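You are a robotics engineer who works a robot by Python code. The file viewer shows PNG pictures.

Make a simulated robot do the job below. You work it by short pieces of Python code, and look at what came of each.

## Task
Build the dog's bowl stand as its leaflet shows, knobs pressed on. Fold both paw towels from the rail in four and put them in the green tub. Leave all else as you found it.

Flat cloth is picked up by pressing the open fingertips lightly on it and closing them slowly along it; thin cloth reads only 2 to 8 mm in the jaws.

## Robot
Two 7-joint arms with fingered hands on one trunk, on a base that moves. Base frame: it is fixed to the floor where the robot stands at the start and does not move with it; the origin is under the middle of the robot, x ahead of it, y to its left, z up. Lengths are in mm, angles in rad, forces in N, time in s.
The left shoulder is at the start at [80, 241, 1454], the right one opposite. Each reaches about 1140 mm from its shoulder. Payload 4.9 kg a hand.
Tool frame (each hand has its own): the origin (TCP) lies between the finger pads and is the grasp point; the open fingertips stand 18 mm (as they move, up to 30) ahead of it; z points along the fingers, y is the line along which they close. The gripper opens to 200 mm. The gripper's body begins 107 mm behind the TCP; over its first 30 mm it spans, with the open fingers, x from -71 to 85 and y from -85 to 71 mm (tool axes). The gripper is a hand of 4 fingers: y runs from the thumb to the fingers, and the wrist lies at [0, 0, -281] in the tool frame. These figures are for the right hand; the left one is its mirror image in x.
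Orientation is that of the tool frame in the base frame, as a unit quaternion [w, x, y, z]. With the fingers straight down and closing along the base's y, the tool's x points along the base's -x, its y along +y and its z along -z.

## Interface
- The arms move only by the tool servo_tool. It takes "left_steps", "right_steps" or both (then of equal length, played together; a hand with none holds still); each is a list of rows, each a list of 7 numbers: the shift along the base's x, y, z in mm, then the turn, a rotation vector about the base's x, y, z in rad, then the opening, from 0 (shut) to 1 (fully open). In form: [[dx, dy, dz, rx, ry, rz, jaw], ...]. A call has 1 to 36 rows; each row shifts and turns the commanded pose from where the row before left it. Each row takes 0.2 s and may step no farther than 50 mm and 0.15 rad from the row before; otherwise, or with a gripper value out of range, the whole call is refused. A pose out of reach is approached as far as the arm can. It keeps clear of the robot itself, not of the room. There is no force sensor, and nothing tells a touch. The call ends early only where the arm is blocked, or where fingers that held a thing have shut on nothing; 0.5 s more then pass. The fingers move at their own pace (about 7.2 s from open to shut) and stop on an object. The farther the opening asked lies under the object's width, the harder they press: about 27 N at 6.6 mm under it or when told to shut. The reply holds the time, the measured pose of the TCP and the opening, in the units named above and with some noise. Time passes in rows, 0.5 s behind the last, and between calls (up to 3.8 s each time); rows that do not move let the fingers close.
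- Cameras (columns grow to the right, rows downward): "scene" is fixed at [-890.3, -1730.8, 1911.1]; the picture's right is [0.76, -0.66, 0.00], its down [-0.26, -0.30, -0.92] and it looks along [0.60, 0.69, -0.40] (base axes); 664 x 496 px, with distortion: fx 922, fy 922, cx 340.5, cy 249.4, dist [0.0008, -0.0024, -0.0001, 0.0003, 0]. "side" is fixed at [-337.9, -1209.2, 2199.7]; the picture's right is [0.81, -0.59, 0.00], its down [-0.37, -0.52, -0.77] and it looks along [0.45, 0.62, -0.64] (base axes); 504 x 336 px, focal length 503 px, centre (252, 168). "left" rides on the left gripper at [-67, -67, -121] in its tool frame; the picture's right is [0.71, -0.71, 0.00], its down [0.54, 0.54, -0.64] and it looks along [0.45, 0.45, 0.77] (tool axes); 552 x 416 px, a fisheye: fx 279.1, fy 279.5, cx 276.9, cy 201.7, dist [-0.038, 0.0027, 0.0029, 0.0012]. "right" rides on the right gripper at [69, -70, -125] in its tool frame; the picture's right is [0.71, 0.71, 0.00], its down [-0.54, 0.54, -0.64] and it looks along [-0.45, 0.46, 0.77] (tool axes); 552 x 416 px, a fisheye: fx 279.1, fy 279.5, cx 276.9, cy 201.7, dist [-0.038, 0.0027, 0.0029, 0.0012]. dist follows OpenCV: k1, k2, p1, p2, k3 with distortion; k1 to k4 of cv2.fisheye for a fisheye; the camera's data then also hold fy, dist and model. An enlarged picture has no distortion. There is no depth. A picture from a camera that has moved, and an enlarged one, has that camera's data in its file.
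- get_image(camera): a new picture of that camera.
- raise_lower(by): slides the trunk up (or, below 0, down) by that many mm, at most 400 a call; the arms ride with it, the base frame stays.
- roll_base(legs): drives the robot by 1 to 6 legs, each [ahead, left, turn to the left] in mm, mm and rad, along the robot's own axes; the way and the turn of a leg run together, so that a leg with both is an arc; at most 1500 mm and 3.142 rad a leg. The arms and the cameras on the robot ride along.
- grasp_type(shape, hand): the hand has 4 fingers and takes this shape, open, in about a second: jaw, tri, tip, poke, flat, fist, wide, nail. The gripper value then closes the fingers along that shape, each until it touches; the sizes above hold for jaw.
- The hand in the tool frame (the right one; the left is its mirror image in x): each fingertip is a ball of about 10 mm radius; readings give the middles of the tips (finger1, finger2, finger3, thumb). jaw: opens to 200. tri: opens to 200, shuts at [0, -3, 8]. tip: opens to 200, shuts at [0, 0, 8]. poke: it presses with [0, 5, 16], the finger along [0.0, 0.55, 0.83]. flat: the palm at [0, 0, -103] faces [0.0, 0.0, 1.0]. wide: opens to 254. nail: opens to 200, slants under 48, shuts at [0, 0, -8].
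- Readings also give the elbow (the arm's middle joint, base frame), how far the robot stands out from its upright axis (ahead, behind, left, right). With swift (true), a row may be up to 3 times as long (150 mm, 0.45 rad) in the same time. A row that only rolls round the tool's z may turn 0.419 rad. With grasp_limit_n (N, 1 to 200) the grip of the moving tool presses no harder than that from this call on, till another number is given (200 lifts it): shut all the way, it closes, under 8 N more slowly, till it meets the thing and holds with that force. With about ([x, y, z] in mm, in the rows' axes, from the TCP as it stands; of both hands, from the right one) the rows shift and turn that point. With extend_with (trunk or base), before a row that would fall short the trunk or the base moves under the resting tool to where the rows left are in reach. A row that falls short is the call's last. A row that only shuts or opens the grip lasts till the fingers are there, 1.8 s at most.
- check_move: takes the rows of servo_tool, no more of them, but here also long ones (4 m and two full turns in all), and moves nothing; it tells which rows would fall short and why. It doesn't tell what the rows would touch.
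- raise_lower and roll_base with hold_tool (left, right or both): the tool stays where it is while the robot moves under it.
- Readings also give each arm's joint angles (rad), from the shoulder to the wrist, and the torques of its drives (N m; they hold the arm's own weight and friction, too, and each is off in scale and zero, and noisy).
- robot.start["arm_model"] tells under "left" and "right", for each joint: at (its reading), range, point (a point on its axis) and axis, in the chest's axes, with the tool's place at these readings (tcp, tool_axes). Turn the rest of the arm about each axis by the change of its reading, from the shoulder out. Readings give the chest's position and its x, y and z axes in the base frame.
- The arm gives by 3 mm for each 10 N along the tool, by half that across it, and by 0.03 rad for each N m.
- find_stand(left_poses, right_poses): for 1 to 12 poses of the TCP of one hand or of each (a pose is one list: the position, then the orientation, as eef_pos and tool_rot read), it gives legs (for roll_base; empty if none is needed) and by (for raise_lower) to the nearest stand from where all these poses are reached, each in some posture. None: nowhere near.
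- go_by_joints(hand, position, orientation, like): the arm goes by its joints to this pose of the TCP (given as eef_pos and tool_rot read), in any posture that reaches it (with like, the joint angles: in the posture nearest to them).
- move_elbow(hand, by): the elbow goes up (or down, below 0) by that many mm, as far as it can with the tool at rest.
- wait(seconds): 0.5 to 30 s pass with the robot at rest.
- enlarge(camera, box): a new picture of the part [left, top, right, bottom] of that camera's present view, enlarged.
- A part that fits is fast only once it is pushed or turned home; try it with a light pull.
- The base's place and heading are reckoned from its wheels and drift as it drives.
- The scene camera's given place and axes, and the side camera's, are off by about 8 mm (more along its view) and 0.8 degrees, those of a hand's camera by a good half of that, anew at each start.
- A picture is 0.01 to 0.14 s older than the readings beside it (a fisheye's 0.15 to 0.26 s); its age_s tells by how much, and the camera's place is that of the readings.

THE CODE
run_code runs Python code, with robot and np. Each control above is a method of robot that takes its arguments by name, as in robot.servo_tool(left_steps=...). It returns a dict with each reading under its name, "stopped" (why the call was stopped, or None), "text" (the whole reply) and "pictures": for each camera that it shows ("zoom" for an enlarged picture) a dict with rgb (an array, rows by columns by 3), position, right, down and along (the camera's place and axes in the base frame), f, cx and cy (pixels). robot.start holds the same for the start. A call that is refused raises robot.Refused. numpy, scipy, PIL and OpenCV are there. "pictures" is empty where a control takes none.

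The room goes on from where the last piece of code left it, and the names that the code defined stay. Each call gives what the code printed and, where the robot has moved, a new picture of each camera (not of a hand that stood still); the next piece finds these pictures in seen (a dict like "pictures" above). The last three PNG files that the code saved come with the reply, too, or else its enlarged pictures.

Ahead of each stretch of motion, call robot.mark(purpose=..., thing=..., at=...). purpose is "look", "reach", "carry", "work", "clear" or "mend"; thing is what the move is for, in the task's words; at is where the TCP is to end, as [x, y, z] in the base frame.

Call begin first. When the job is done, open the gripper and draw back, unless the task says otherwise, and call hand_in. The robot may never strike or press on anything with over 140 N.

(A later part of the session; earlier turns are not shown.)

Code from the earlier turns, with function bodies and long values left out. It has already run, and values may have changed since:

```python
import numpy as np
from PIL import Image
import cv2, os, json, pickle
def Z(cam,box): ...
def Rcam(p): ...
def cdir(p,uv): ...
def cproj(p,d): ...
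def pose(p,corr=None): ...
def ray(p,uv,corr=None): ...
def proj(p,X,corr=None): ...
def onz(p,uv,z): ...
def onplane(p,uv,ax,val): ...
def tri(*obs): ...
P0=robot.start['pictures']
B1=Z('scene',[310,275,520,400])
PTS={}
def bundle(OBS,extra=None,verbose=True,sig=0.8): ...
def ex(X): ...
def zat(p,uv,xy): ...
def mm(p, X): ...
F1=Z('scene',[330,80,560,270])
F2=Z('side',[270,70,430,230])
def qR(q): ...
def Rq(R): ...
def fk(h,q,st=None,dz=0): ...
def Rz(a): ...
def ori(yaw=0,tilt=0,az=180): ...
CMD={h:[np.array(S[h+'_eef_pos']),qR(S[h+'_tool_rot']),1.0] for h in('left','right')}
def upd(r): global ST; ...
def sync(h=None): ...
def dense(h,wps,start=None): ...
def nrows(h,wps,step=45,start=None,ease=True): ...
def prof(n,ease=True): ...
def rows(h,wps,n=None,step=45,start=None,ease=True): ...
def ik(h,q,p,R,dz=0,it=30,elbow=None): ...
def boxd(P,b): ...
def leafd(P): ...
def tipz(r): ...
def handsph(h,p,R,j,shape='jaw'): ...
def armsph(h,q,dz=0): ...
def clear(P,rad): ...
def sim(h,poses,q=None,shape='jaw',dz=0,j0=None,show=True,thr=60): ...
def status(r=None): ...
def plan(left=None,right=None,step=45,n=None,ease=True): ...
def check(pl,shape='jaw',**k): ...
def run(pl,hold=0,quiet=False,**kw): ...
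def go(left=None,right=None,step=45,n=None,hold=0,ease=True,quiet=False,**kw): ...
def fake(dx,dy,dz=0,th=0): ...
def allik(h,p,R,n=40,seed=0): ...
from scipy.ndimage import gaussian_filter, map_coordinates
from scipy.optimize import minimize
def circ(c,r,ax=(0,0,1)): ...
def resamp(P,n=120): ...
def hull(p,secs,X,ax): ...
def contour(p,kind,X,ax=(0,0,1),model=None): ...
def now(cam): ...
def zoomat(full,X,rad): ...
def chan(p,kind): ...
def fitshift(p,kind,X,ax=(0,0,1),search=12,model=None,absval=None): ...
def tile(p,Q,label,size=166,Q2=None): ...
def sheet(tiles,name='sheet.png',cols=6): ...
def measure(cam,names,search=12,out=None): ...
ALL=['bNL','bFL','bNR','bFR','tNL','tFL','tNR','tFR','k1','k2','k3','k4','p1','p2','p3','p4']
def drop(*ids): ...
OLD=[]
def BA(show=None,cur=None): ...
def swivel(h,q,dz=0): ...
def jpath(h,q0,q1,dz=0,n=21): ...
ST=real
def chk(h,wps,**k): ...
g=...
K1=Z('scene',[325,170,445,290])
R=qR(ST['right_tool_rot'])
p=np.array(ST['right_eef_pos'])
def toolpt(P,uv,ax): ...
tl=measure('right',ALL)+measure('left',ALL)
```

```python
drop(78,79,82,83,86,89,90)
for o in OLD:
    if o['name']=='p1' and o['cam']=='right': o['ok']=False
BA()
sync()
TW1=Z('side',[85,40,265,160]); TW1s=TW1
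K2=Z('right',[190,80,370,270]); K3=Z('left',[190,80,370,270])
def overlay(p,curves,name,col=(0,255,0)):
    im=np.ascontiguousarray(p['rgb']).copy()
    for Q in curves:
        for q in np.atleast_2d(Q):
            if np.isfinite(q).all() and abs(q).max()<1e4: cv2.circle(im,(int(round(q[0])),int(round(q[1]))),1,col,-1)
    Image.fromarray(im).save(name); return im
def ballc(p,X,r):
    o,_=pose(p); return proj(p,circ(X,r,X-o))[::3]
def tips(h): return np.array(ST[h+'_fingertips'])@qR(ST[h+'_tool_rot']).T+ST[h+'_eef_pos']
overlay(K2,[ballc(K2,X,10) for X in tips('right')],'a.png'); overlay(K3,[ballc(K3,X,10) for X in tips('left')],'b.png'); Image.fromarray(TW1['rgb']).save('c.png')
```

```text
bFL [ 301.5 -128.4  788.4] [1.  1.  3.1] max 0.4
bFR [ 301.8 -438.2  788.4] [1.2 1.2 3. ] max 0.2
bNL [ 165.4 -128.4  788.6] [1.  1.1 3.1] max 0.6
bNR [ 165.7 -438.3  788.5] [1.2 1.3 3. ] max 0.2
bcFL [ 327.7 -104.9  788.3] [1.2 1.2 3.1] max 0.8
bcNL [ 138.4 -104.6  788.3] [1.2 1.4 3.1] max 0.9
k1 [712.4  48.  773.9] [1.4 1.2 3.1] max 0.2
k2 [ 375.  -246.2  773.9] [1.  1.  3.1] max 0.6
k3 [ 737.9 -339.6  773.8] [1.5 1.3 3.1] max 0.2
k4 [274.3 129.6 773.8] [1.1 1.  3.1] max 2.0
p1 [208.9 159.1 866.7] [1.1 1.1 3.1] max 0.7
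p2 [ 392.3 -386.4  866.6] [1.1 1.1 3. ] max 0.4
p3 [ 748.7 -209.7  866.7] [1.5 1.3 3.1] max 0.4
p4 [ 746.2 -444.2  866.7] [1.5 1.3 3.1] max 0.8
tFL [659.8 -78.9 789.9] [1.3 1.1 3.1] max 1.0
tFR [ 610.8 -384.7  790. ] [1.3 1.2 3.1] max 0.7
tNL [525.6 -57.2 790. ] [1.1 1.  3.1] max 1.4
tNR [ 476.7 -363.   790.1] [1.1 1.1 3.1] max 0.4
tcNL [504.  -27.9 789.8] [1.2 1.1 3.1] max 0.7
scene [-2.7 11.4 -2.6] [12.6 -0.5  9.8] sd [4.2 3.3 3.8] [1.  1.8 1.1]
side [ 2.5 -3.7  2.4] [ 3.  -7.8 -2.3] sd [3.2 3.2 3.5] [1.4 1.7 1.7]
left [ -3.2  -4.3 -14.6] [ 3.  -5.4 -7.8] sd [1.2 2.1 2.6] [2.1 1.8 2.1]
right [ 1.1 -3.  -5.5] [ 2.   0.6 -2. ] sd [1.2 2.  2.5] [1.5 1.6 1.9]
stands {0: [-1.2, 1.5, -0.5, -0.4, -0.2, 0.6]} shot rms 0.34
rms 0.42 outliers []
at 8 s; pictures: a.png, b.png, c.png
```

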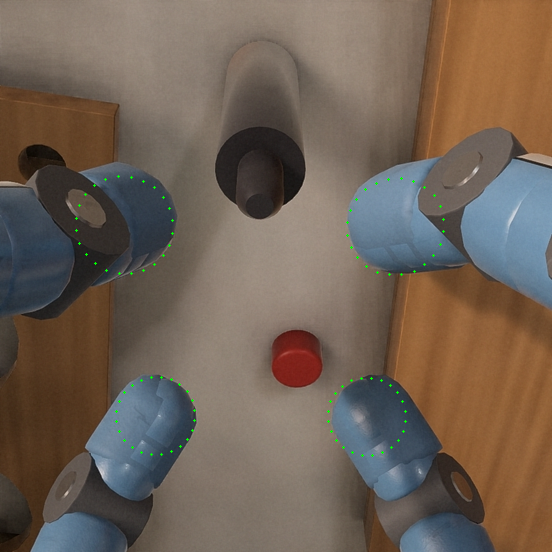

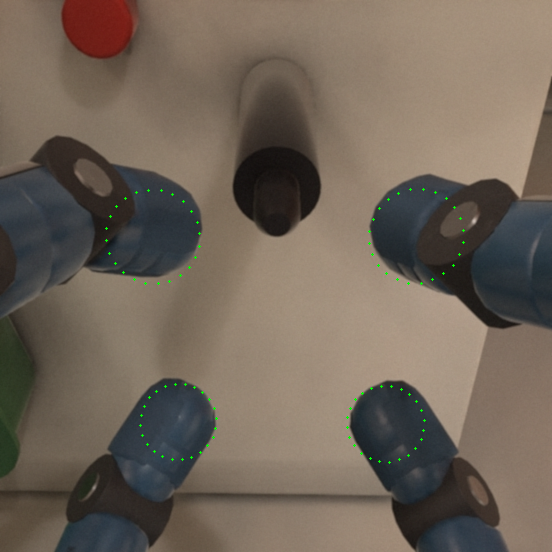

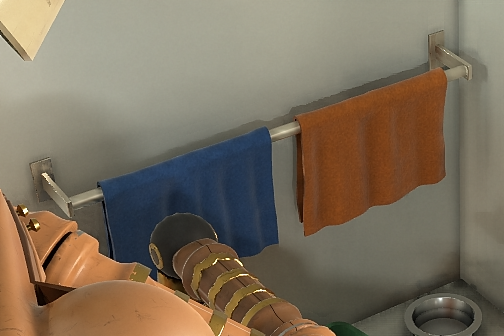

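```python
T=758.8
pl=plan(left=[((*PTS['p1'][:2],834),ori(-45),.25)],right=[((*PTS['p2'][:2],834),ori(45),.25)],n=5)
r=run(pl)
r=go(left=[(None,None,0)],right=[(None,None,0)],n=1,hold=1)
print(r['left_fingertips'],r['right_fingertips'])
```

```text
t 9.5 stopped: None
left [209.2, 159.1, 834.1] err [ 0.3 -0.   0.1] [ 0.001  0.002 -0.   ] w 49.9 elbow [156.0, -241.0, 1209.0] q [-0.89  1.05  2.22  2.17 -0.77 -1.42 -0.74]
right [392.1, -386.0, 834.1] err [-0.2  0.4  0.1] [-0.002 -0.001  0.005] w 50.5 elbow [212.0, -721.0, 1285.0] q [ 0.79  1.23 -2.07  1.8   1.09 -1.2  -1.17]
chest [-179.0, -212.0, 1453.6] base [-187.3, -206.8, 0.005]
t 11.5 stopped: None
left [209.2, 159.2, 834.1] err [0.3 0.1 0.1] [ 0.002  0.004 -0.   ] w 23.9 elbow [156.0, -241.0, 1209.0] q [-0.89  1.05  2.22  2.17 -0.77 -1.42 -0.74]
right [392.4, -386.2, 834.0] err [0.1 0.2 0. ] [-0.003 -0.003  0.005] w 25.1 elbow [212.0, -721.0, 1285.0] q [ 0.79  1.23 -2.07  1.8   1.08 -1.2  -1.17]
chest [-178.9, -212.0, 1453.6] base [-187.3, -206.8, 0.005]
[[-19.5, 0.0, 7.9], [-0.5, 19.6, 8.7], [20.9, -0.5, 8.6], [-0.6, -21.0, 6.9]] [[19.8, -0.1, 6.8], [0.2, 19.2, 7.0], [-20.4, 0.5, 7.0], [0.4, -20.9, 6.6]]
at 12 s; pictures: scene, right, left, side
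```

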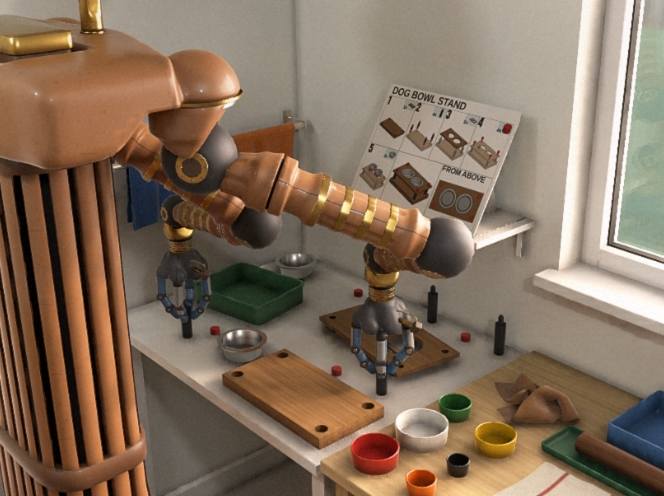

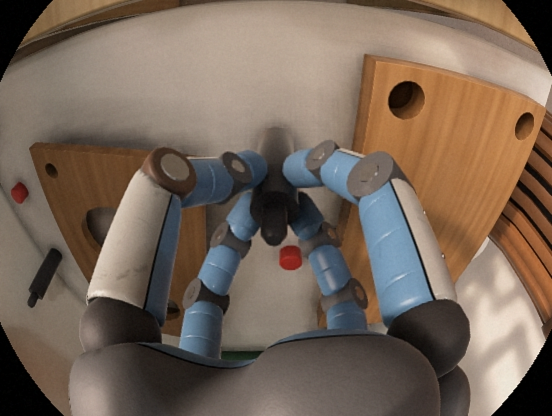

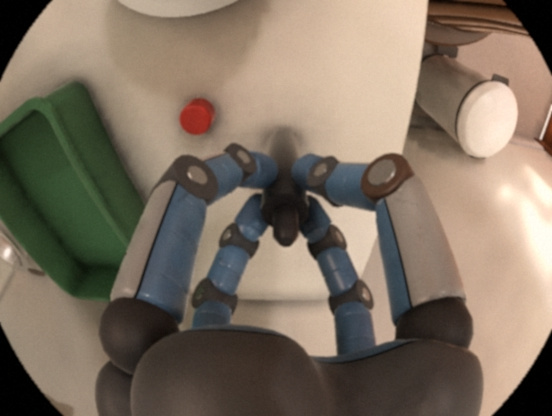

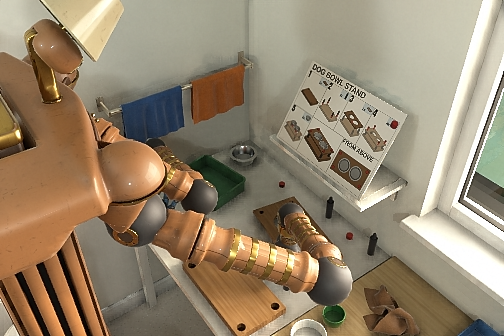

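```python
GR={h:(np.array(ST[h+'_eef_pos']),qR(ST[h+'_tool_rot'])) for h in('left','right')}
H=PTS['bFR']
robot.mark(purpose='carry',thing='post into the base board',at=[H[0],H[1],841])
r=go(right=[((390,-388,875),),((345,-413,893),),((H[0],H[1],880),),((H[0],H[1],869),)],step=30)
def zz(cam,X,rad):
    return zoomat(now(cam),X,rad)
V=[zz(c,H+[0,0,45],75) for c in('scene','side','right')]
```

```text
t 13.4 stopped: None
left [209.5, 159.5, 833.9] err [ 0.6  0.4 -0.1] [ 0.002  0.004 -0.   ] w 23.9 elbow [156.0, -240.0, 1209.0] q [-0.89  1.05  2.22  2.16 -0.77 -1.42 -0.74]
right [301.9, -437.8, 868.8] err [ 0.1  0.4 -0.2] [-0.003 -0.003  0.005] w 25.1 elbow [152.0, -791.0, 1311.0] q [ 1.    1.3  -2.17  2.09  1.   -1.23 -1.08]
chest [-179.1, -212.2, 1454.5] base [-187.3, -206.8, 0.005]
at 13 s; pictures: scene, right, side, 178_zoom.png, 180_zoom.png, 182_zoom.png
```

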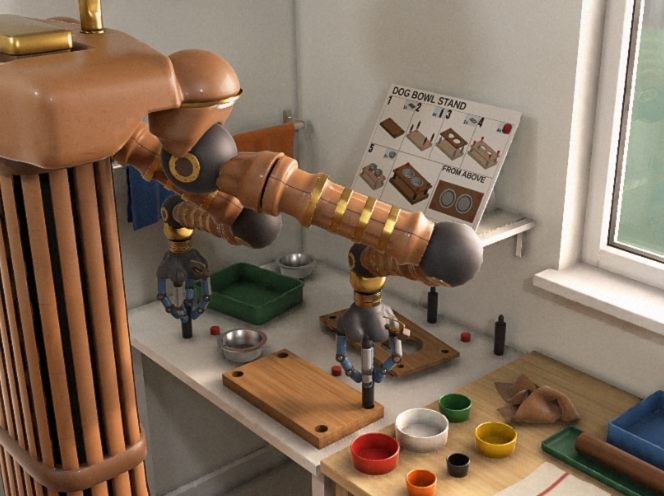

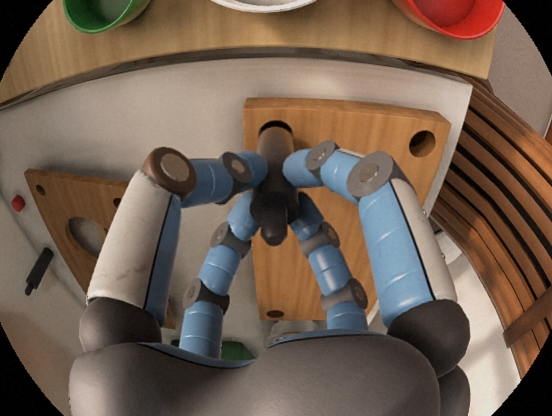

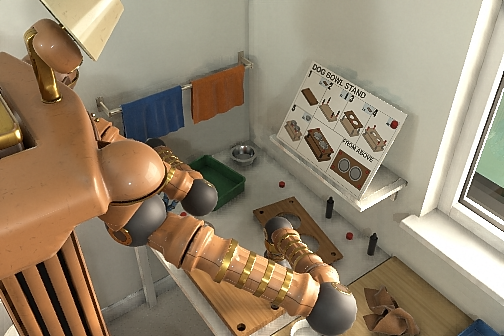

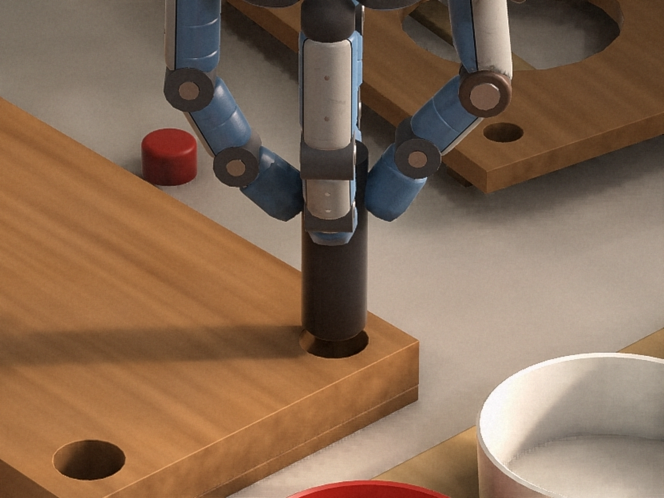

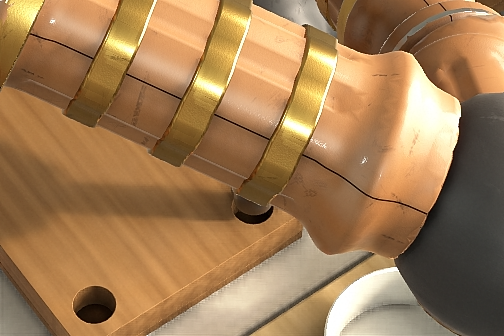

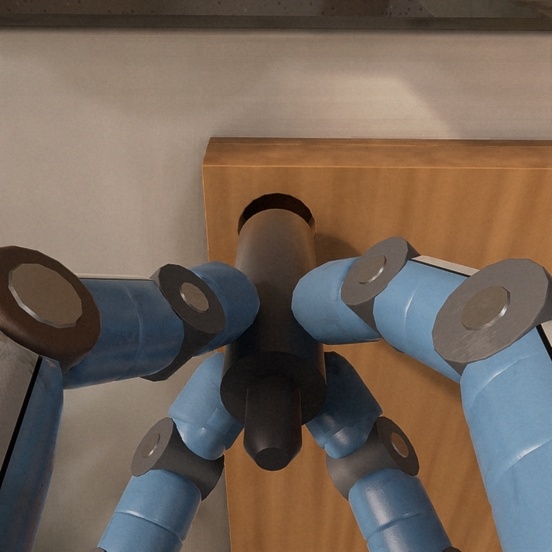

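```python
def fitcurve(p,Q,N,k,search=3,kind='x',absval=True):
    I=chan(p,kind); a=p['rgb'].astype(float)+4; chans=[I] if not absval else [np.log(a[...,0]),np.log(a[...,2])]
    def mk(s):
        G=[(gaussian_filter(c,s,order=(0,1))*s,gaussian_filter(c,s,order=(1,0))*s) for c in chans]
        def sc(D):
            D=np.atleast_2d(D); P=Q[None]+D[:,None]; co=[P[...,1].ravel(),P[...,0].ravel()]
            g=[map_coordinates(gx,co,order=1).reshape(P.shape[:2])*N[:,0]+map_coordinates(gy,co,order=1).reshape(P.shape[:2])*N[:,1] for gx,gy in G]
            g=np.sqrt(sum(x*x for x in g)) if absval else g[0]
            return (np.sign(g)*np.sqrt(np.abs(g)+.002)).mean(1)
        return sc
    s1=max(1.5,0.35*k); sc=mk(s1); g=np.arange(-search*k,search*k+.1,s1*.6); D=np.array([(a_,b) for a_ in g for b in g]); d=D[np.argmax(sc(D))]
    sc=mk(max(1.2,0.22*k)); r=minimize(lambda x:-sc(x)[0],d,method='Nelder-Mead',options=dict(xatol=.02,fatol=1e-6,initial_simplex=[d,d+[1,0],d+[0,1]]))
    return r.x,-r.fun
def inside(H,Q,m=0): return np.array([cv2.pointPolygonTest(H.astype(np.float32),(float(a),float(b)),True)>-m for a,b in Q])
def carried(h,X,ax=(0,0,1),G=None):
    p0,R0=G or GR[h]; p,R=np.array(ST[h+'_eef_pos']),qR(ST[h+'_tool_rot']); M=R@R0.T
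    return p+M@(np.array(X)-p0),M@np.array(ax,float)
def align(B,ax,H,cams,search=3,L=22,zprior=1.0):
    """post bottom B over hole H: returns measured (post - hole)"""
    A=[];b=[];tl=[]
    for c in cams:
        z=zz(c,H+[0,0,10],32); k=1/mm(z,H)
        Hp=hull(z,[(0,13.85),(84,13.85)],B,ax); Q,N=resamp(hull(z,[(0,13.85),(L,13.85)],B,ax),200); keep=np.array([abs(cv2.pointPolygonTest(Hp.astype(np.float32),(float(a),float(b_)),True))<.3 for a,b_ in Q]); Q,N=Q[keep],N[keep]
        d1,s1=fitcurve(z,Q,N,k,search)
        Q2,N2=resamp(proj(z,circ(H,15.0)),160); keep=~inside(Hp+d1,Q2,0.6*k); Q2,N2=Q2[keep],N2[keep]
        d2,s2=fitcurve(z,Q2,N2,k,1.5)
        J=(proj(z,B+np.eye(3))-proj(z,B)).T; A.append(J/k/.25); b.append((d1-d2)/k/.25)
        print(c,'post',(d1/k).round(2),round(s1,2),'hole',(d2/k).round(2),round(s2,2))
        tl.append(tile(z,np.vstack([Q+d1,Q2+d2]),c,420))
    A.append(np.array([[0,0,1/zprior]]));b.append([0]); A=np.vstack(A);b=np.concatenate(b); x=np.linalg.lstsq(A,b,rcond=None)[0]
    sheet(tl,'al.png'); print('resid',((A@x-b)*.25).round(2),'post-hole',(B+x-H).round(2)); return B+x-H
B,ax=carried('right',PTS['p2']-[0,0,107.6]); print(B,ax)
d=align(B,ax,H,['scene','right'])
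```

```text
[ 301.785 -437.967  793.791] [-0.  0.  1.]
scene post [ 0.36 -2.33] 0.49 hole [-0.25 -0.19] 0.78
right post [-0.41  1.34] 0.62 hole [-0.02 -0.44] 0.75
resid [-0.45 -0.05 -0.31 -0.35  0.51] post-hole [0.63 0.77 7.46]
at 13 s; pictures: al.png
```

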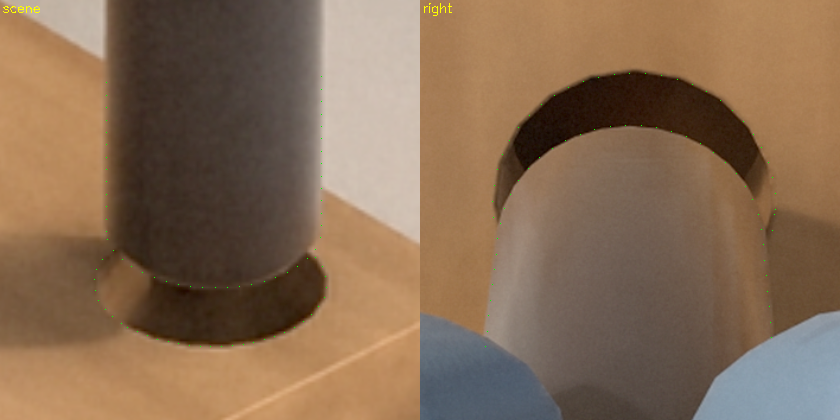

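```python
d=align(B,ax,H,['scene','right'],zprior=4)
p=CMD['right'][0]; xy=p[:2]-d[:2]; zb=p[2]-d[2]-22.4
print(xy,zb)
r=go(right=[((*xy,p[2]-5),),((*xy,zb+3),)],step=7)
print(r['right_fingertips'],r['right_joint torques'])
V=[zz(c,H+[0,0,45],75) for c in('scene',)]
```

```text
scene post [ 0.4  -2.33] 0.5 hole [-0.22 -0.19] 0.79
right post [-0.41  1.34] 0.62 hole [-0.03 -0.44] 0.75
resid [-0.4  -0.2  -0.22 -0.38  0.15] post-hole [0.54 0.57 7.78]
[ 301.287 -438.796] 838.8205614236588
t 14.8 stopped: None
left [209.2, 159.2, 834.1] err [0.3 0.1 0.1] [ 0.002  0.004 -0.   ] w 23.9 elbow [156.0, -241.0, 1209.0] q [-0.89  1.05  2.22  2.16 -0.77 -1.42 -0.74]
right [301.7, -438.1, 841.7] err [ 0.4  0.7 -0.1] [-0.002 -0.001  0.005] w 25.1 elbow [151.0, -785.0, 1296.0] q [ 1.    1.26 -2.2   2.04  0.96 -1.2  -1.09]
chest [-179.5, -212.4, 1454.5] base [-187.3, -206.8, 0.005]
[[19.8, -0.1, 6.8], [0.2, 19.2, 7.0], [-20.4, 0.5, 7.0], [0.4, -20.9, 6.6]] [-0.8, 23.17, 12.12, 6.19, -0.15, -0.33, 0.05]
at 15 s; pictures: scene, right, side, al.png
```

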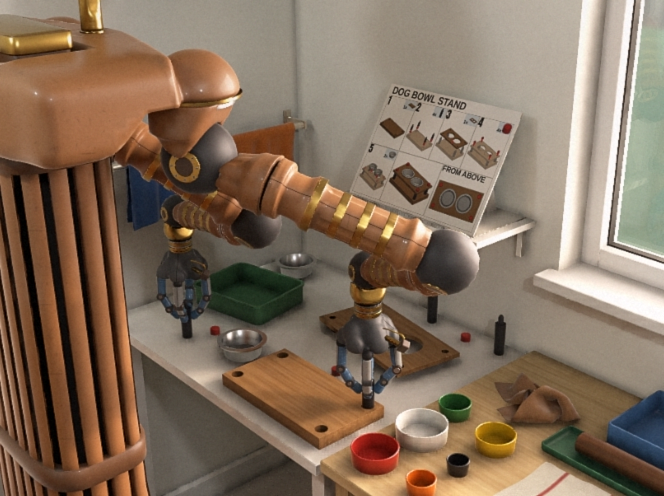

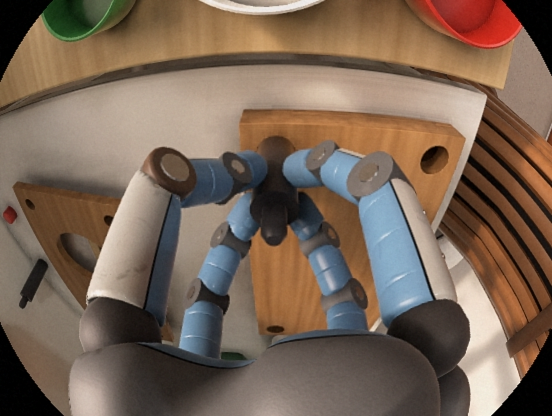

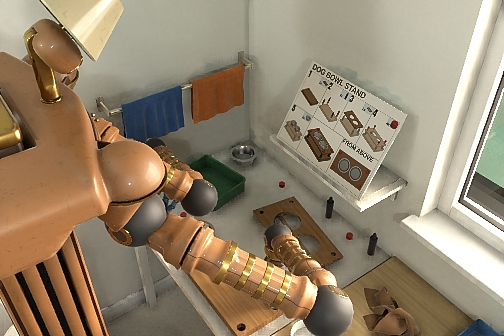

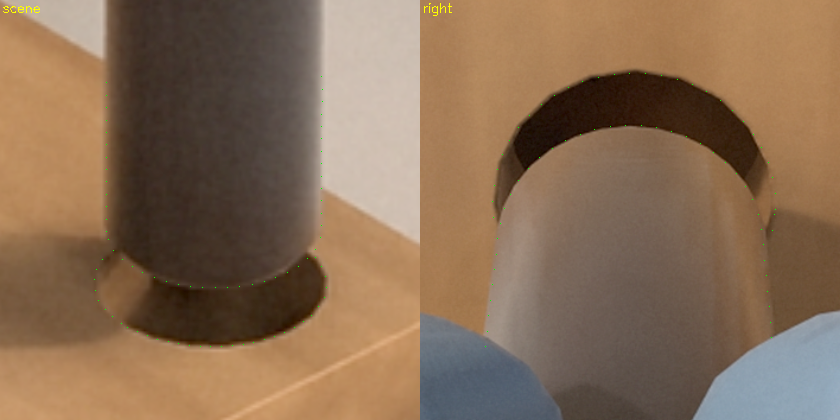

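```python
robot.mark(purpose='work',thing='press the post home',at=[*xy,zb])
r=go(right=[((*xy,zb-7),)],n=4,ease=False)
print(r['right_fingertips'],r['right_joint torques'])
V=[zz(c,H+[0,0,45],75) for c in('right',)]
```

```text
t 15.9 stopped: None
left [208.4, 159.4, 833.8] err [-0.5  0.3 -0.2] [ 0.001  0.002 -0.   ] w 23.9 elbow [156.0, -241.0, 1209.0] q [-0.89  1.05  2.22  2.16 -0.77 -1.41 -0.73]
right [302.0, -438.1, 839.8] err [0.7 0.7 8. ] [-0.    -0.004  0.005] w 25.7 elbow [150.0, -784.0, 1295.0] q [ 1.    1.26 -2.2   2.04  0.96 -1.2  -1.1 ]
chest [-181.2, -211.7, 1454.8] base [-187.3, -206.8, 0.005]
[[19.8, -0.1, 6.8], [0.2, 19.2, 7.0], [-20.4, 0.5, 7.0], [0.4, -20.9, 6.6]] [-0.61, 19.67, 5.69, 1.13, -0.02, -0.16, 0.01]
at 16 s; pictures: scene, side, 198_zoom.png
```

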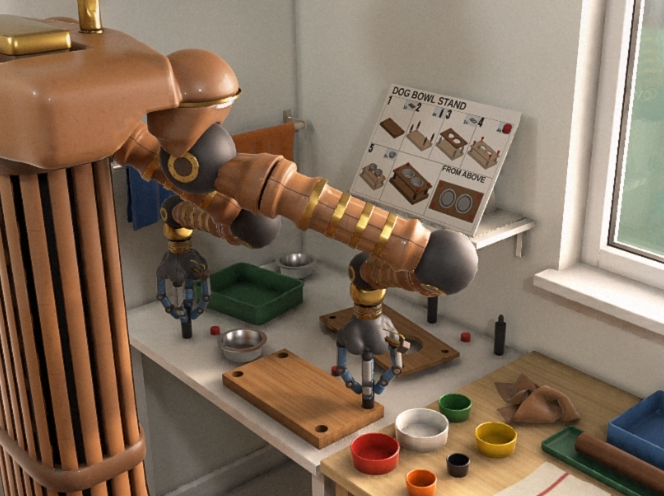

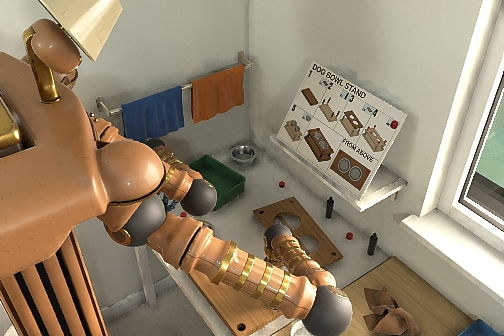

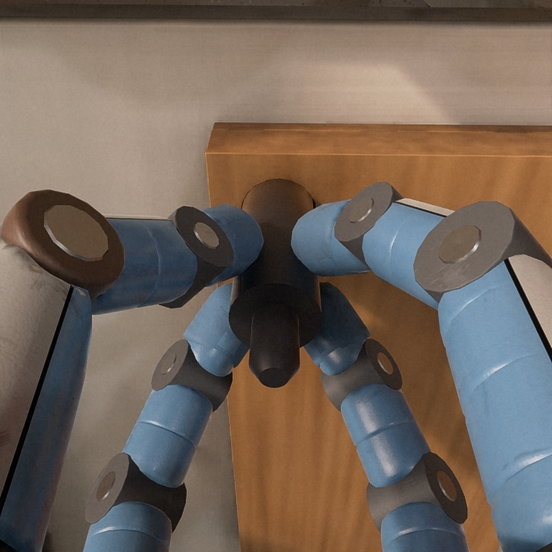

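```python
def force(h,r1,r0):
    q=np.array(r1[h+'_joint angles']); J=np.array([(fk(h,q+1e-4*np.eye(7)[i])[0]-fk(h,q)[0])/1e-4 for i in range(7)])/1000
    dt=np.array(r1[h+'_joint torques'])-r0[h+'_joint torques']; return -np.linalg.lstsq(J,dt,rcond=None)[0]
r0={'right_joint torques':[-0.8, 23.17, 12.12, 6.19, -0.15, -0.33, 0.05]}
print(force('right',r,r0))
a=zz('scene',H+[0,0,35],60)
robot.mark(purpose='work',thing='light pull on the post',at=[*xy,843.5])
r=go(right=[((*xy,843.5),)],n=3,ease=False)
print(force('right',r,r0),r['right_joint torques'])
b=zz('scene',H+[0,0,35],60)
def pair(a,b,name='pair.png'): Image.fromarray(np.hstack([a['rgb'],b['rgb']])).save(name)
pair(a,b)
```

```text
[-1.367  0.67  21.056]
t 16.7 stopped: None
left [209.1, 159.1, 834.1] err [ 0.2 -0.   0.1] [ 0.001  0.002 -0.   ] w 23.9 elbow [156.0, -241.0, 1209.0] q [-0.89  1.05  2.22  2.17 -0.77 -1.42 -0.74]
right [302.0, -438.4, 843.5] err [0.7 0.4 0. ] [ 0.001 -0.002  0.005] w 25.7 elbow [151.0, -785.0, 1297.0] q [ 1.    1.26 -2.2   2.05  0.97 -1.2  -1.09]
chest [-179.4, -212.4, 1454.3] base [-187.3, -206.8, 0.005]
[-1.045  0.709  2.55 ] [0.16, 22.91, 12.01, 4.93, -0.13, -0.43, -0.13]
at 17 s; pictures: scene, right, side, pair.png
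```

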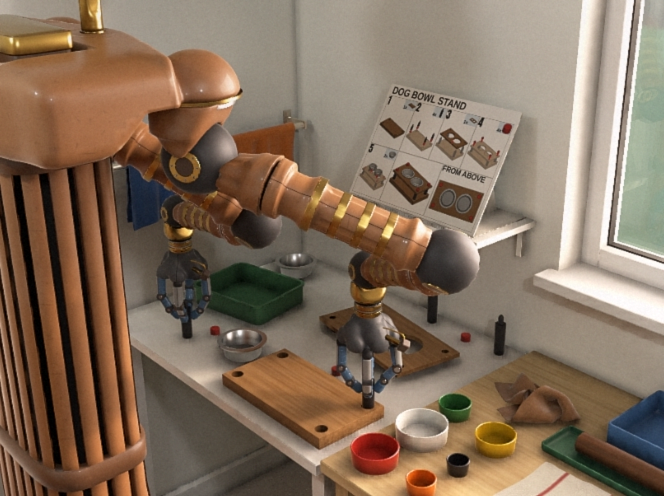

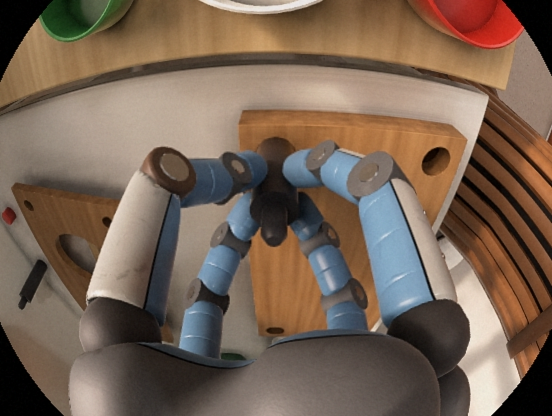

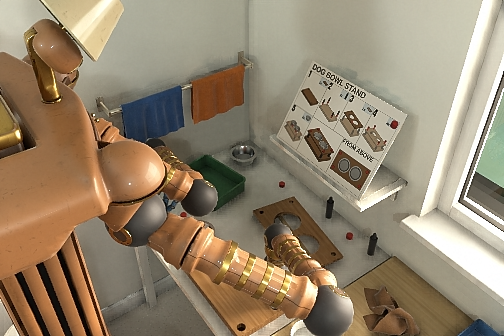

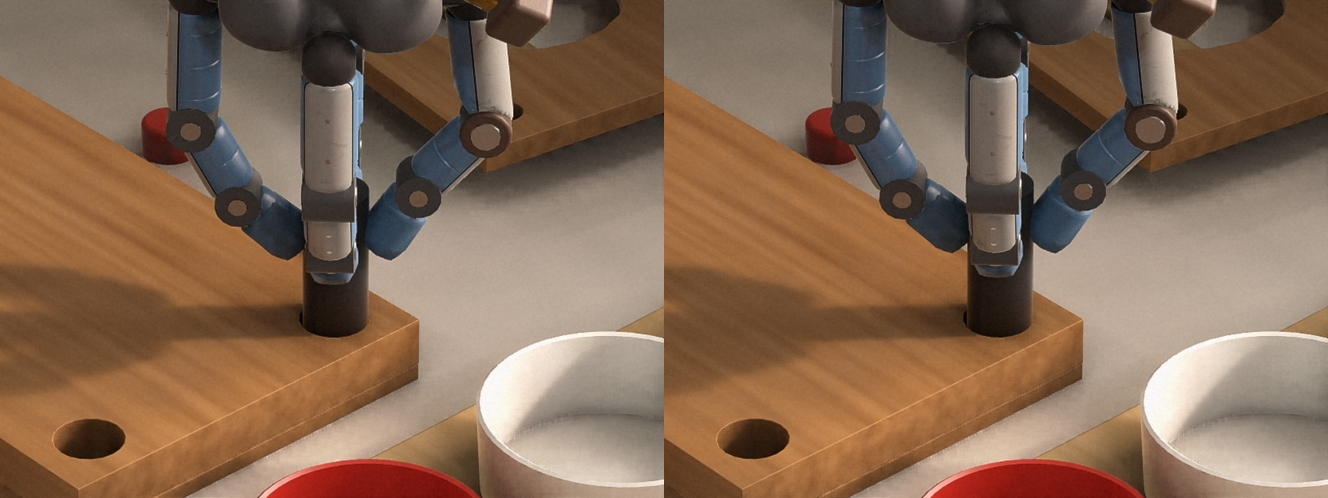

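```python
s=zz('side',PTS['bNR']-[0,0,8],22)
overlay(s,[proj(s,circ(PTS['bNR']-[0,0,dz],15))[::2] for dz in (0,19,22.4,25)],'a.png')
for nm,p in(('pressed',a),('pulled',b)):
    print(nm,[ (zz_,proj(p,np.array([H[0],H[1],zz_])+13.85*np.array([.7556,-.6551,0]))[0].round(1)) for zz_ in (848,850,852,854)])
Image.fromarray(np.hstack([cv2.resize(p['rgb'][150:210,330:390],None,fx=8,fy=8,interpolation=cv2.INTER_CUBIC) for p in(a,b)])).save('b.png')
c=zz('right',H+[0,0,75],25)
print([ (z0,proj(c,[H[0],H[1],z0+107.6])[0].round(1),proj(c,[H[0],H[1],z0+84])[0].round(1)) for z0 in (766,768,770,772)])
Image.fromarray((255*(c['rgb']/255.)**.5).astype(np.uint8)).save('c.png')
```

```text
pressed [(848, array([366.7, 196.2])), (850, array([366.7, 192.1])), (852, array([366.8, 187.9])), (854, array([366.8, 183.8]))]
pulled [(848, array([366.7, 196.2])), (850, array([366.7, 192.1])), (852, array([366.8, 187.9])), (854, array([366.8, 183.8]))]
[(766, array([276.1, 349.8]), array([278.1, 174.1])), (768, array([275.9, 366.7]), array([278. , 187.4])), (770, array([275.7, 384.1]), array([277.8, 201. ])), (772, array([275.5, 401.8]), array([277.7, 214.9]))]
at 17 s; pictures: a.png, b.png, c.png
```

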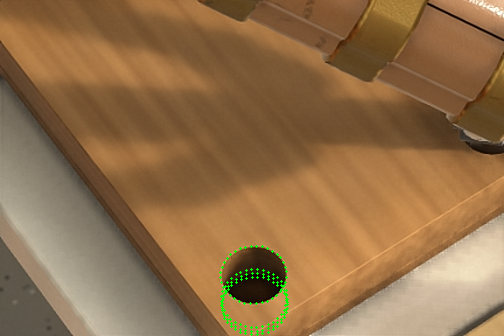

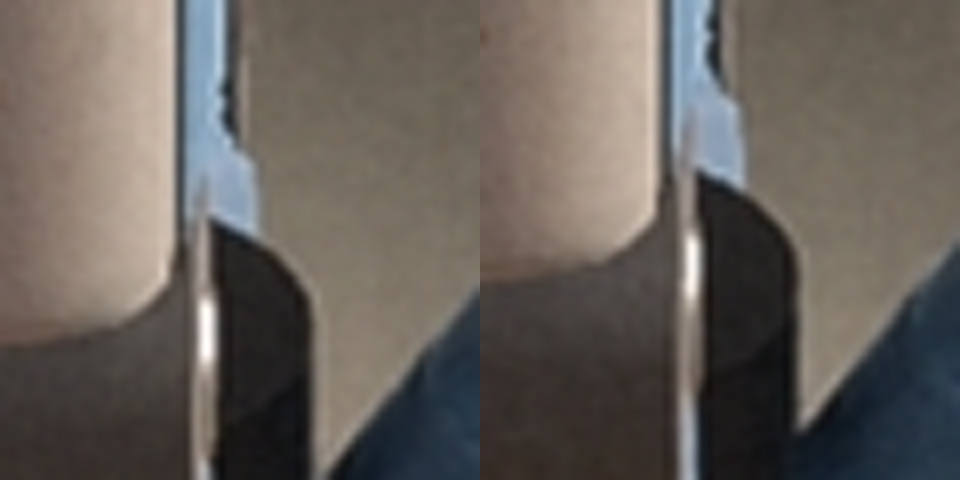

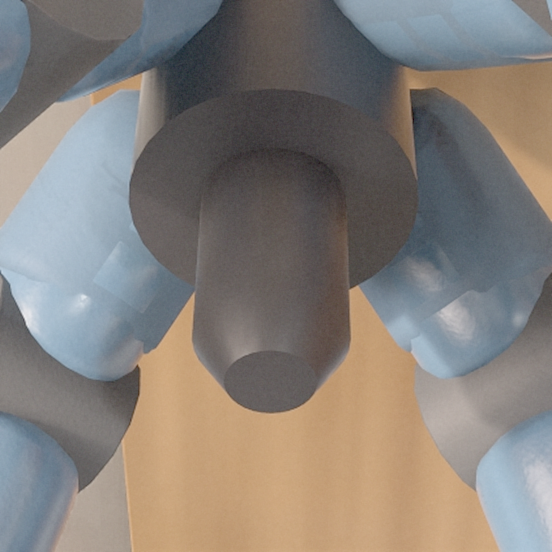

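```python
robot.mark(purpose='work',thing='press the post home',at=[*xy,839])
r=go(right=[((*xy,821),)],n=6,ease=False,hold=1)
print(force('right',r,r0),r['right_fingertips'])
a=zz('scene',H+[0,0,35],60)
if not r['stopped']:
    z1=r['right_eef_pos'][2]
    robot.mark(purpose='work',thing='light pull on the post',at=[*xy,z1+4])
    r=go(right=[((*xy,z1+4),)],n=5,ease=False)
    print(force('right',r,r0))
b=zz('scene',H+[0,0,35],60)
Image.fromarray(np.hstack([cv2.resize(p['rgb'][150:400,280:440],None,fx=3,fy=3,interpolation=cv2.INTER_CUBIC) for p in(a,b)])).save('b.png')
```

```text
t 18.2 stopped: None
left [207.8, 159.5, 833.6] err [-1.1  0.4 -0.4] [ 0.001  0.002 -0.   ] w 23.9 elbow [156.0, -241.0, 1209.0] q [-0.89  1.04  2.22  2.16 -0.77 -1.41 -0.73]
right [302.0, -437.9, 838.6] err [ 0.7  0.9 17.6] [-0.001 -0.009  0.005] w 27.0 elbow [150.0, -783.0, 1293.0] q [ 1.    1.25 -2.2   2.03  0.96 -1.19 -1.1 ]
chest [-183.8, -211.0, 1455.0] base [-187.4, -206.8, 0.005]
[-4.783 -2.833 49.634] [[19.8, -0.1, 6.8], [0.2, 19.2, 7.0], [-20.4, 0.5, 7.0], [0.0, -20.6, 5.6]]
t 20.4 stopped: None
left [208.9, 159.3, 834.2] err [0.  0.2 0.2] [ 0.002  0.004 -0.   ] w 23.9 elbow [156.0, -241.0, 1209.0] q [-0.89  1.05  2.22  2.17 -0.77 -1.42 -0.74]
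right [301.5, -438.9, 842.2] err [ 0.2 -0.1 -0.4] [ 0.001 -0.002  0.005] w 26.4 elbow [149.0, -786.0, 1296.0] q [ 1.    1.26 -2.2   2.05  0.96 -1.2  -1.1 ]
chest [-179.5, -212.2, 1454.5] base [-187.3, -206.8, 0.005]
[-0.013  2.209  1.601]
at 20 s; pictures: scene, side, b.png
```

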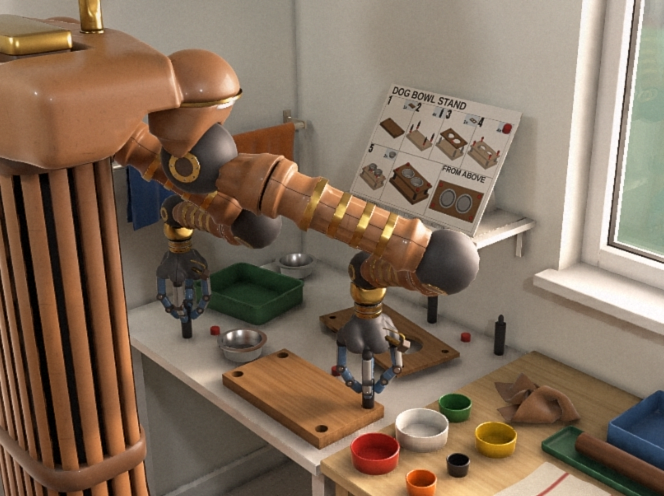

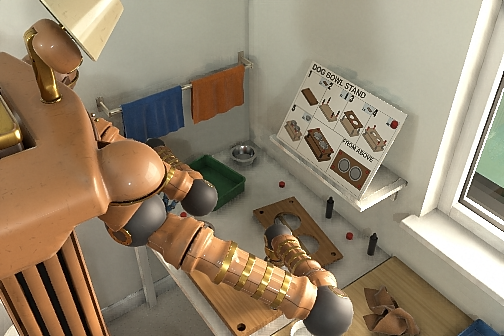

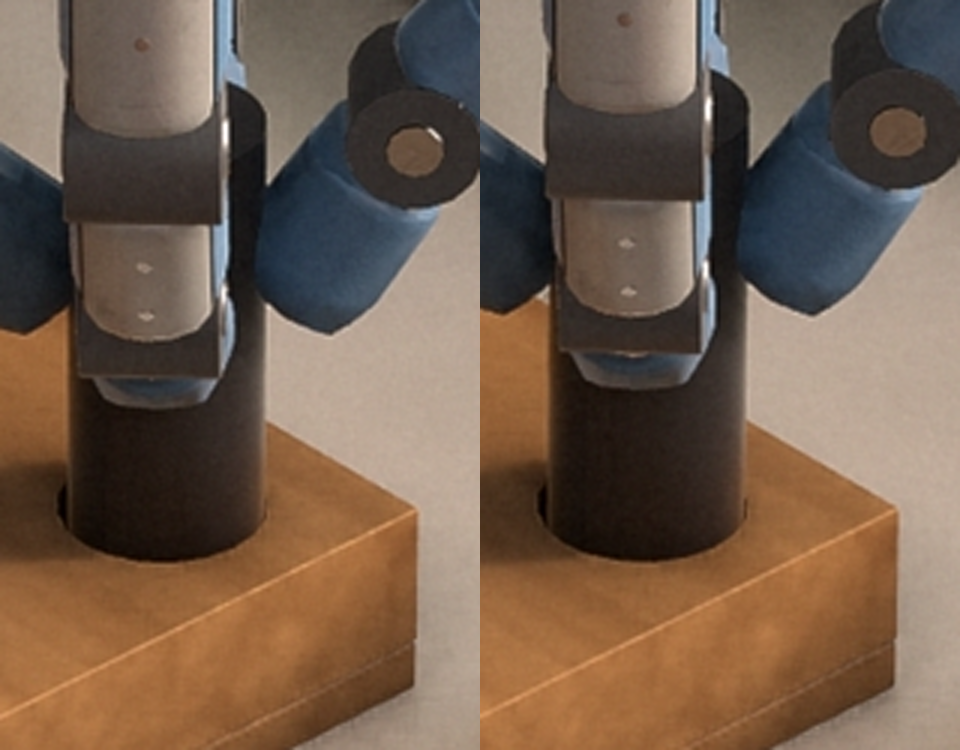

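```python
print('shelf',tri((F1,(415,428)),(F2,(275,289)))[0],tri((F1,(571,368)),(F2,(373,234)))[0],onz(F1,(55,296),1114))
print('leaflet',tri((F1,(535,86)),(F2,(376,94)))[0],tri((F1,(407,411)),(F2,(272,274)))[0])
print('wall line',[onz(B1,uv,T).round() for uv in[(660,289),(420,180),(200,80),(30,5)]])
print('sill',tri((P0['scene'],(534,273)),(P0['side'],(403,218))),tri((P0['scene'],(547,266)),(P0['side'],(413,213))))
def fingerpts(r):
    f=lambda a,b,c: np.interp(r,[10,21,39,110],[a[0],a[1],b,c])
    return np.array([[r,8,10.5],[f((32,41),55,98),f((-6,-9),-9,-17),11],[f((60,66),76,84),f((-46,-47),-45,-52),12],[59,-105,13]])
def handsph(h,p,R,j,shape='jaw'):
    r=10+100*j; L=[]
    for k,(cx,cy) in enumerate([(1,0),(0,1),(-1,0),(0,-1)]):
        F=np.array([[146,-25,10.5],[125,-42,11],[97,-66,12],[59,-105,13]]) if (shape in('tip','nail') and cy==0) else fingerpts(r)
        for i in range(3):
            for t in (0,.33,.67):
                q,z_,rad=F[i]+(F[i+1]-F[i])*t; L.append([cx*q,cy*q,z_,rad])
        L.append([cx*52,cy*52,-122,20])
    L+=[[0,0,-140,45],[0,0,-190,30],[0,0,-235,34],[0,0,-281,36]]
    sx=1 if h=='right' else -1
    L+=[[sx*74,-74,-135,17],[sx*55,-55,-150,10]]
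    L=np.array(L); return L[:,:3]@R.T+p,L[:,3]
s=Z('scene',[470,250,560,380])
```

```text
shelf [ 590.892 -484.411 1113.949] [ 802.891 -485.751 1114.881] [ 590.416  -14.805 1114.   ]
leaflet [ 756.492 -462.164 1380.904] [ 605.837 -462.066 1119.018]
wall line [array([ 796., -468.,  759.]), array([ 796., -206.,  759.]), array([796.,  73., 759.]), array([792., 316., 759.])]
sill (array([ 760.169, -526.456, 1004.121]), [2.8, 2.8]) (array([ 795.306, -536.355, 1015.125]), [2.6, 2.6])
at 20 s; pictures: 217_zoom.png
```

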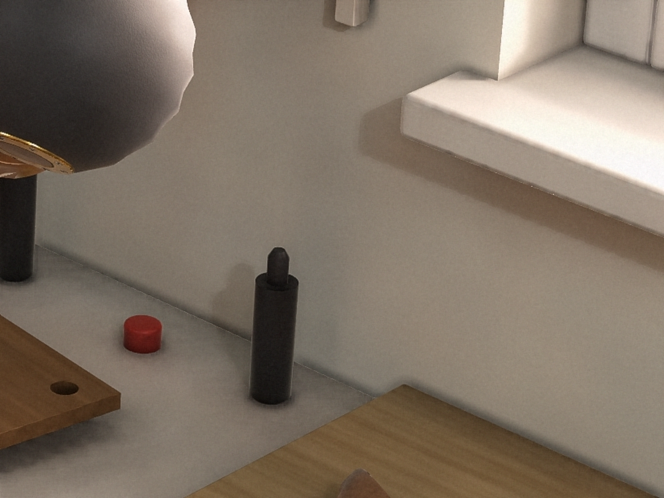

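```python
BOX={'shelf':([589,-486,1099],[805,-13,1116]),'wallx':([799,-2000,0],[900,2000,3000]),'wally':([-2000,410,0],[900,600,3000]),
 'table':([92,-1200,700],[800,420,T]),'rail':([110,320,1015],[750,370,1218]),'sill':([752,-1500,970],[810,-522,1015]),'tub':([330,83,T],[573,362,816]),'bracket':([775,-465,1000],[805,-425,1100]),
 'plate':([450,-415,T],[690,-27,791]),'board':([138,-464,T],[329,-103,788.5]),'post1':([288,-452,T],[316,-424,874])}
def leafd(P):
    a=np.array([605,1116.]);b=np.array([756,1381.]);u=(b-a)/np.linalg.norm(b-a)
    q=P[:,[0,2]]-a; t=np.clip(q@u,0,np.linalg.norm(b-a)); d=np.linalg.norm(q-t[:,None]*u,axis=1)
    return np.hypot(d,np.maximum(0,np.maximum(-463-P[:,1],P[:,1]+28)))
R4=ori(-20,42,205); c4=np.r_[PTS['p4'][:2],819]; g4=c4-8*R4[:,2]; pre4=g4-95*R4[:,2]
print(g4,pre4)
HL=PTS['bFL']
rel=plan(right=[((*xy,840.3),)],n=1)
st=[np.r_[xy,840.3],ori(45),.25]
wr=[((*xy,905),ori(45),.25),((440,-450,940),ori(20,12,205),.3),(pre4,R4,.3)]
wl=[((212,150,890),),((255,20,915),),((HL[0],HL[1],885),),((HL[0],HL[1],868),)]
rw,ps=rows('right',wr+[(g4,R4,.3)],start=st); sim('right',ps,j0=.25)
rw,ps=rows('left',wl); sim('left',ps)
chk('right',wr+[(g4,R4)])
```

```text
[ 741.345 -446.471  824.945] [ 683.733 -473.336  895.544]
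right 16 rows; ikerr 0.0002 q [ 0.67  1.01 -1.7   0.99  1.13 -0.44 -0.77] elbow [ 214. -651. 1212.] 
  hand {'shelf': (30, 9), 'wallx': (9, 15), 'table': (31, 15), 'sill': (20, 12), 'plate': (7, 15), 'board': (55, 0), 'post1': (4, 0), 'leaflet': (58, 8)} arm {'shelf': (35, 14), 'leaflet': (67, 14)}
left 10 rows; ikerr 0.0 q [-1.32  1.37  2.19  2.02 -1.09 -1.13 -0.08] elbow [  34. -380. 1344.] 
  hand {} arm {}
right every row is in reach
at 20 s; pictures: scene, side
```

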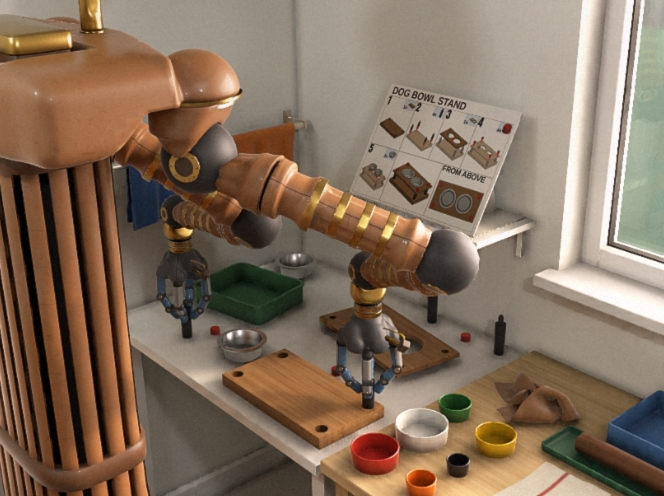

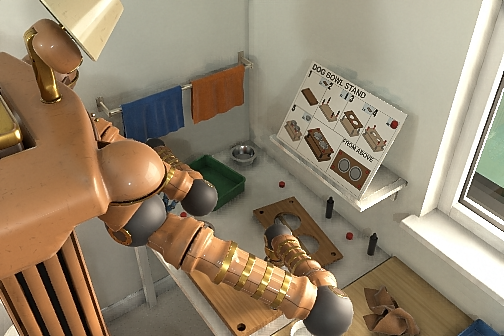

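```python
robot.mark(purpose='clear',thing='post in the base board',at=[*xy,905])
r=run({'right':([[0,0,float(840.3-CMD['right'][0][2]),0,0,0,0],[0,0,0,0,0,0,.27]],[(np.r_[xy,840.3],ori(45),.27)])},quiet=True)
R4=ori(-25,42,200); g4=c4-8*R4[:,2]; pre4=g4-95*R4[:,2]
robot.mark(purpose='reach',thing='third post (right hand), while the left carries the second post',at=g4.tolist())
wr=[((*xy,905),ori(45),.27),((440,-450,940),ori(20,12,200),.32),(pre4,R4,.32)]
r=go(right=wr,left=wl,step=38)
V=[zz(c,HL+[0,0,45],75) for c in('scene','left')]
```

```text
t 25.5 stopped: None
left [301.2, -128.4, 867.6] err [-0.3 -0.  -0.4] [-0.001 -0.002 -0.009] w 23.6 elbow [34.0, -382.0, 1344.0] q [-1.32  1.38  2.19  2.03 -1.08 -1.13 -0.1 ]
right [682.0, -467.6, 894.0] err [ 0.6  0.2 -1.5] [-0.009  0.005  0.   ] w 64.2 elbow [139.0, -713.0, 1182.0] q [ 0.94  0.92 -1.62  1.44  0.72 -0.74 -0.48]
chest [-178.9, -213.7, 1453.6] base [-187.3, -206.8, 0.005]
at 25 s; pictures: scene, right, left, side, 223_zoom.png, 225_zoom.png
```

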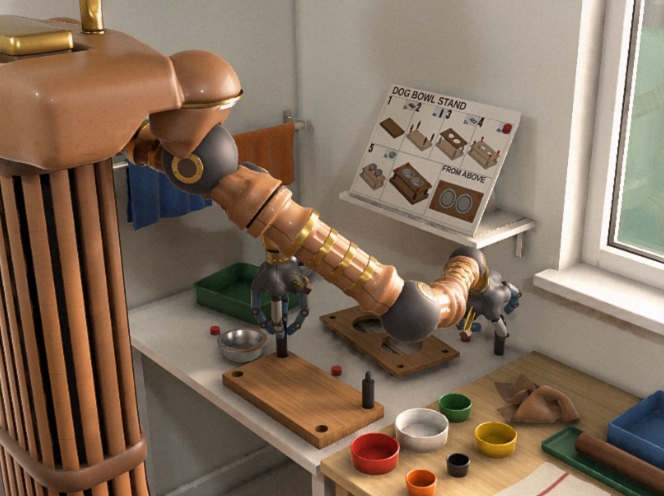

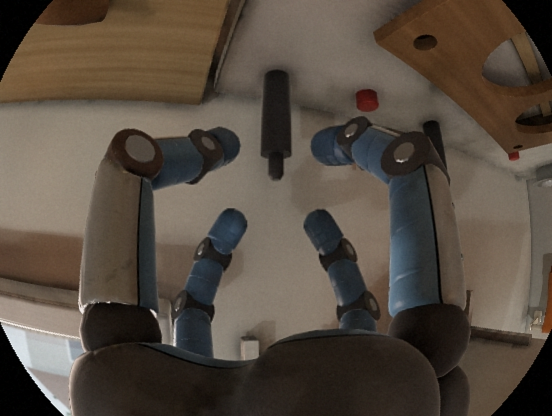

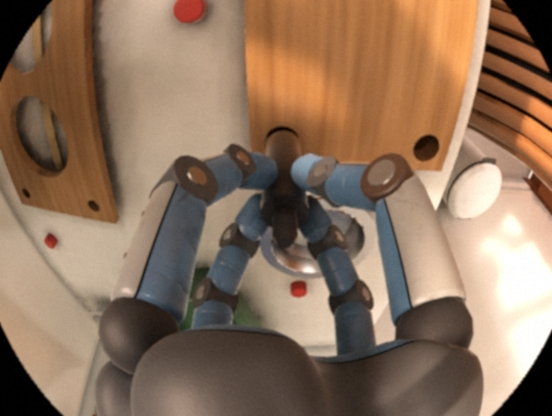

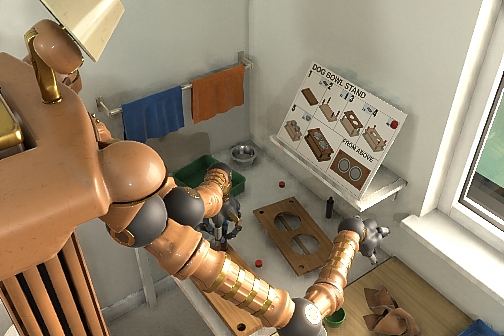

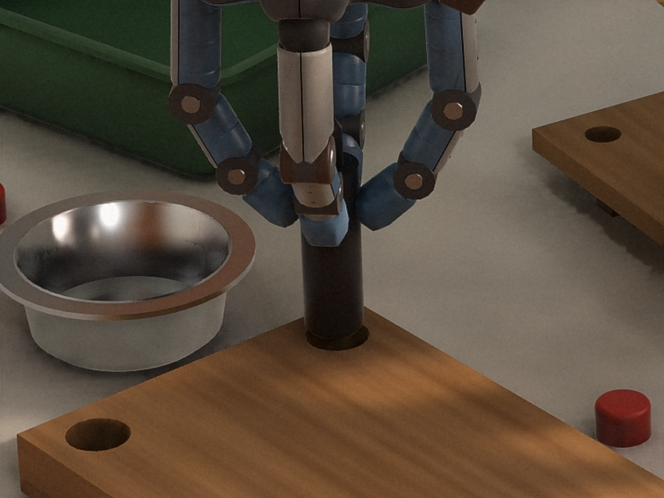

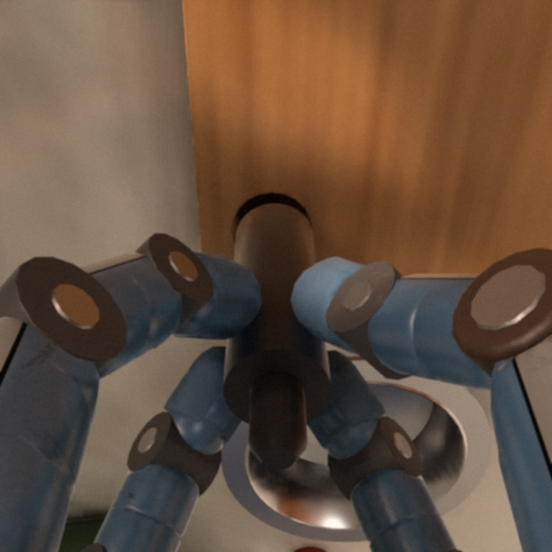

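```python
tl=measure('right',['tFR','tNR','k3','p4','p3','k1'],search=6)+measure('left',['bNL','k2','k4','tNL','tFL','k1'],search=6)+measure('scene',['bNL','bNR'],search=4); sheet(tl,'s2.png',7)
B,ax=carried('left',PTS['p1']-[0,0,107.6]); print(B,ax)
d=align(B,ax,HL,['scene','left','side'][:2],zprior=4)
```

```text
96 right tFR [-3.7  4. ] 0.43 | 97 right k3 [-2.5  3.2] 0.42 | 98 right p4 [-0.3  1.5] 0.37 | 99 right p3 [-4.3  2. ] 0.16 | 100 right k1 [-7.4  6.7] 0.23 | 
101 left bNL [-0.2  0.6] 0.52 | 102 left k2 [0.6 0.6] 0.43 | 103 left k4 [-0.1  0.9] 0.48 | 104 left tNL [0.2 0.5] 0.42 | 105 left tFL [0.1 0.4] 0.51 | 106 left k1 [-0.3  0.4] 0.47 | 
107 scene bNL [0.1 0.1] 0.57 | 108 scene bNR [ 0.2 -0. ] 0.56 | 
[ 301.308 -128.645  792.624] [-0.006  0.002  1.   ]
scene post [-0.18  4.2 ] 0.59 hole [-0.07 -0.05] 0.65
left post [0.79 1.89] 0.61 hole [0.12 0.9 ] 0.68
resid [-1.29 -0.59 -0.82 -1.1  -0.33] post-hole [-0.06  2.42 -1.09]
at 25 s; pictures: s2.png, al.png
```

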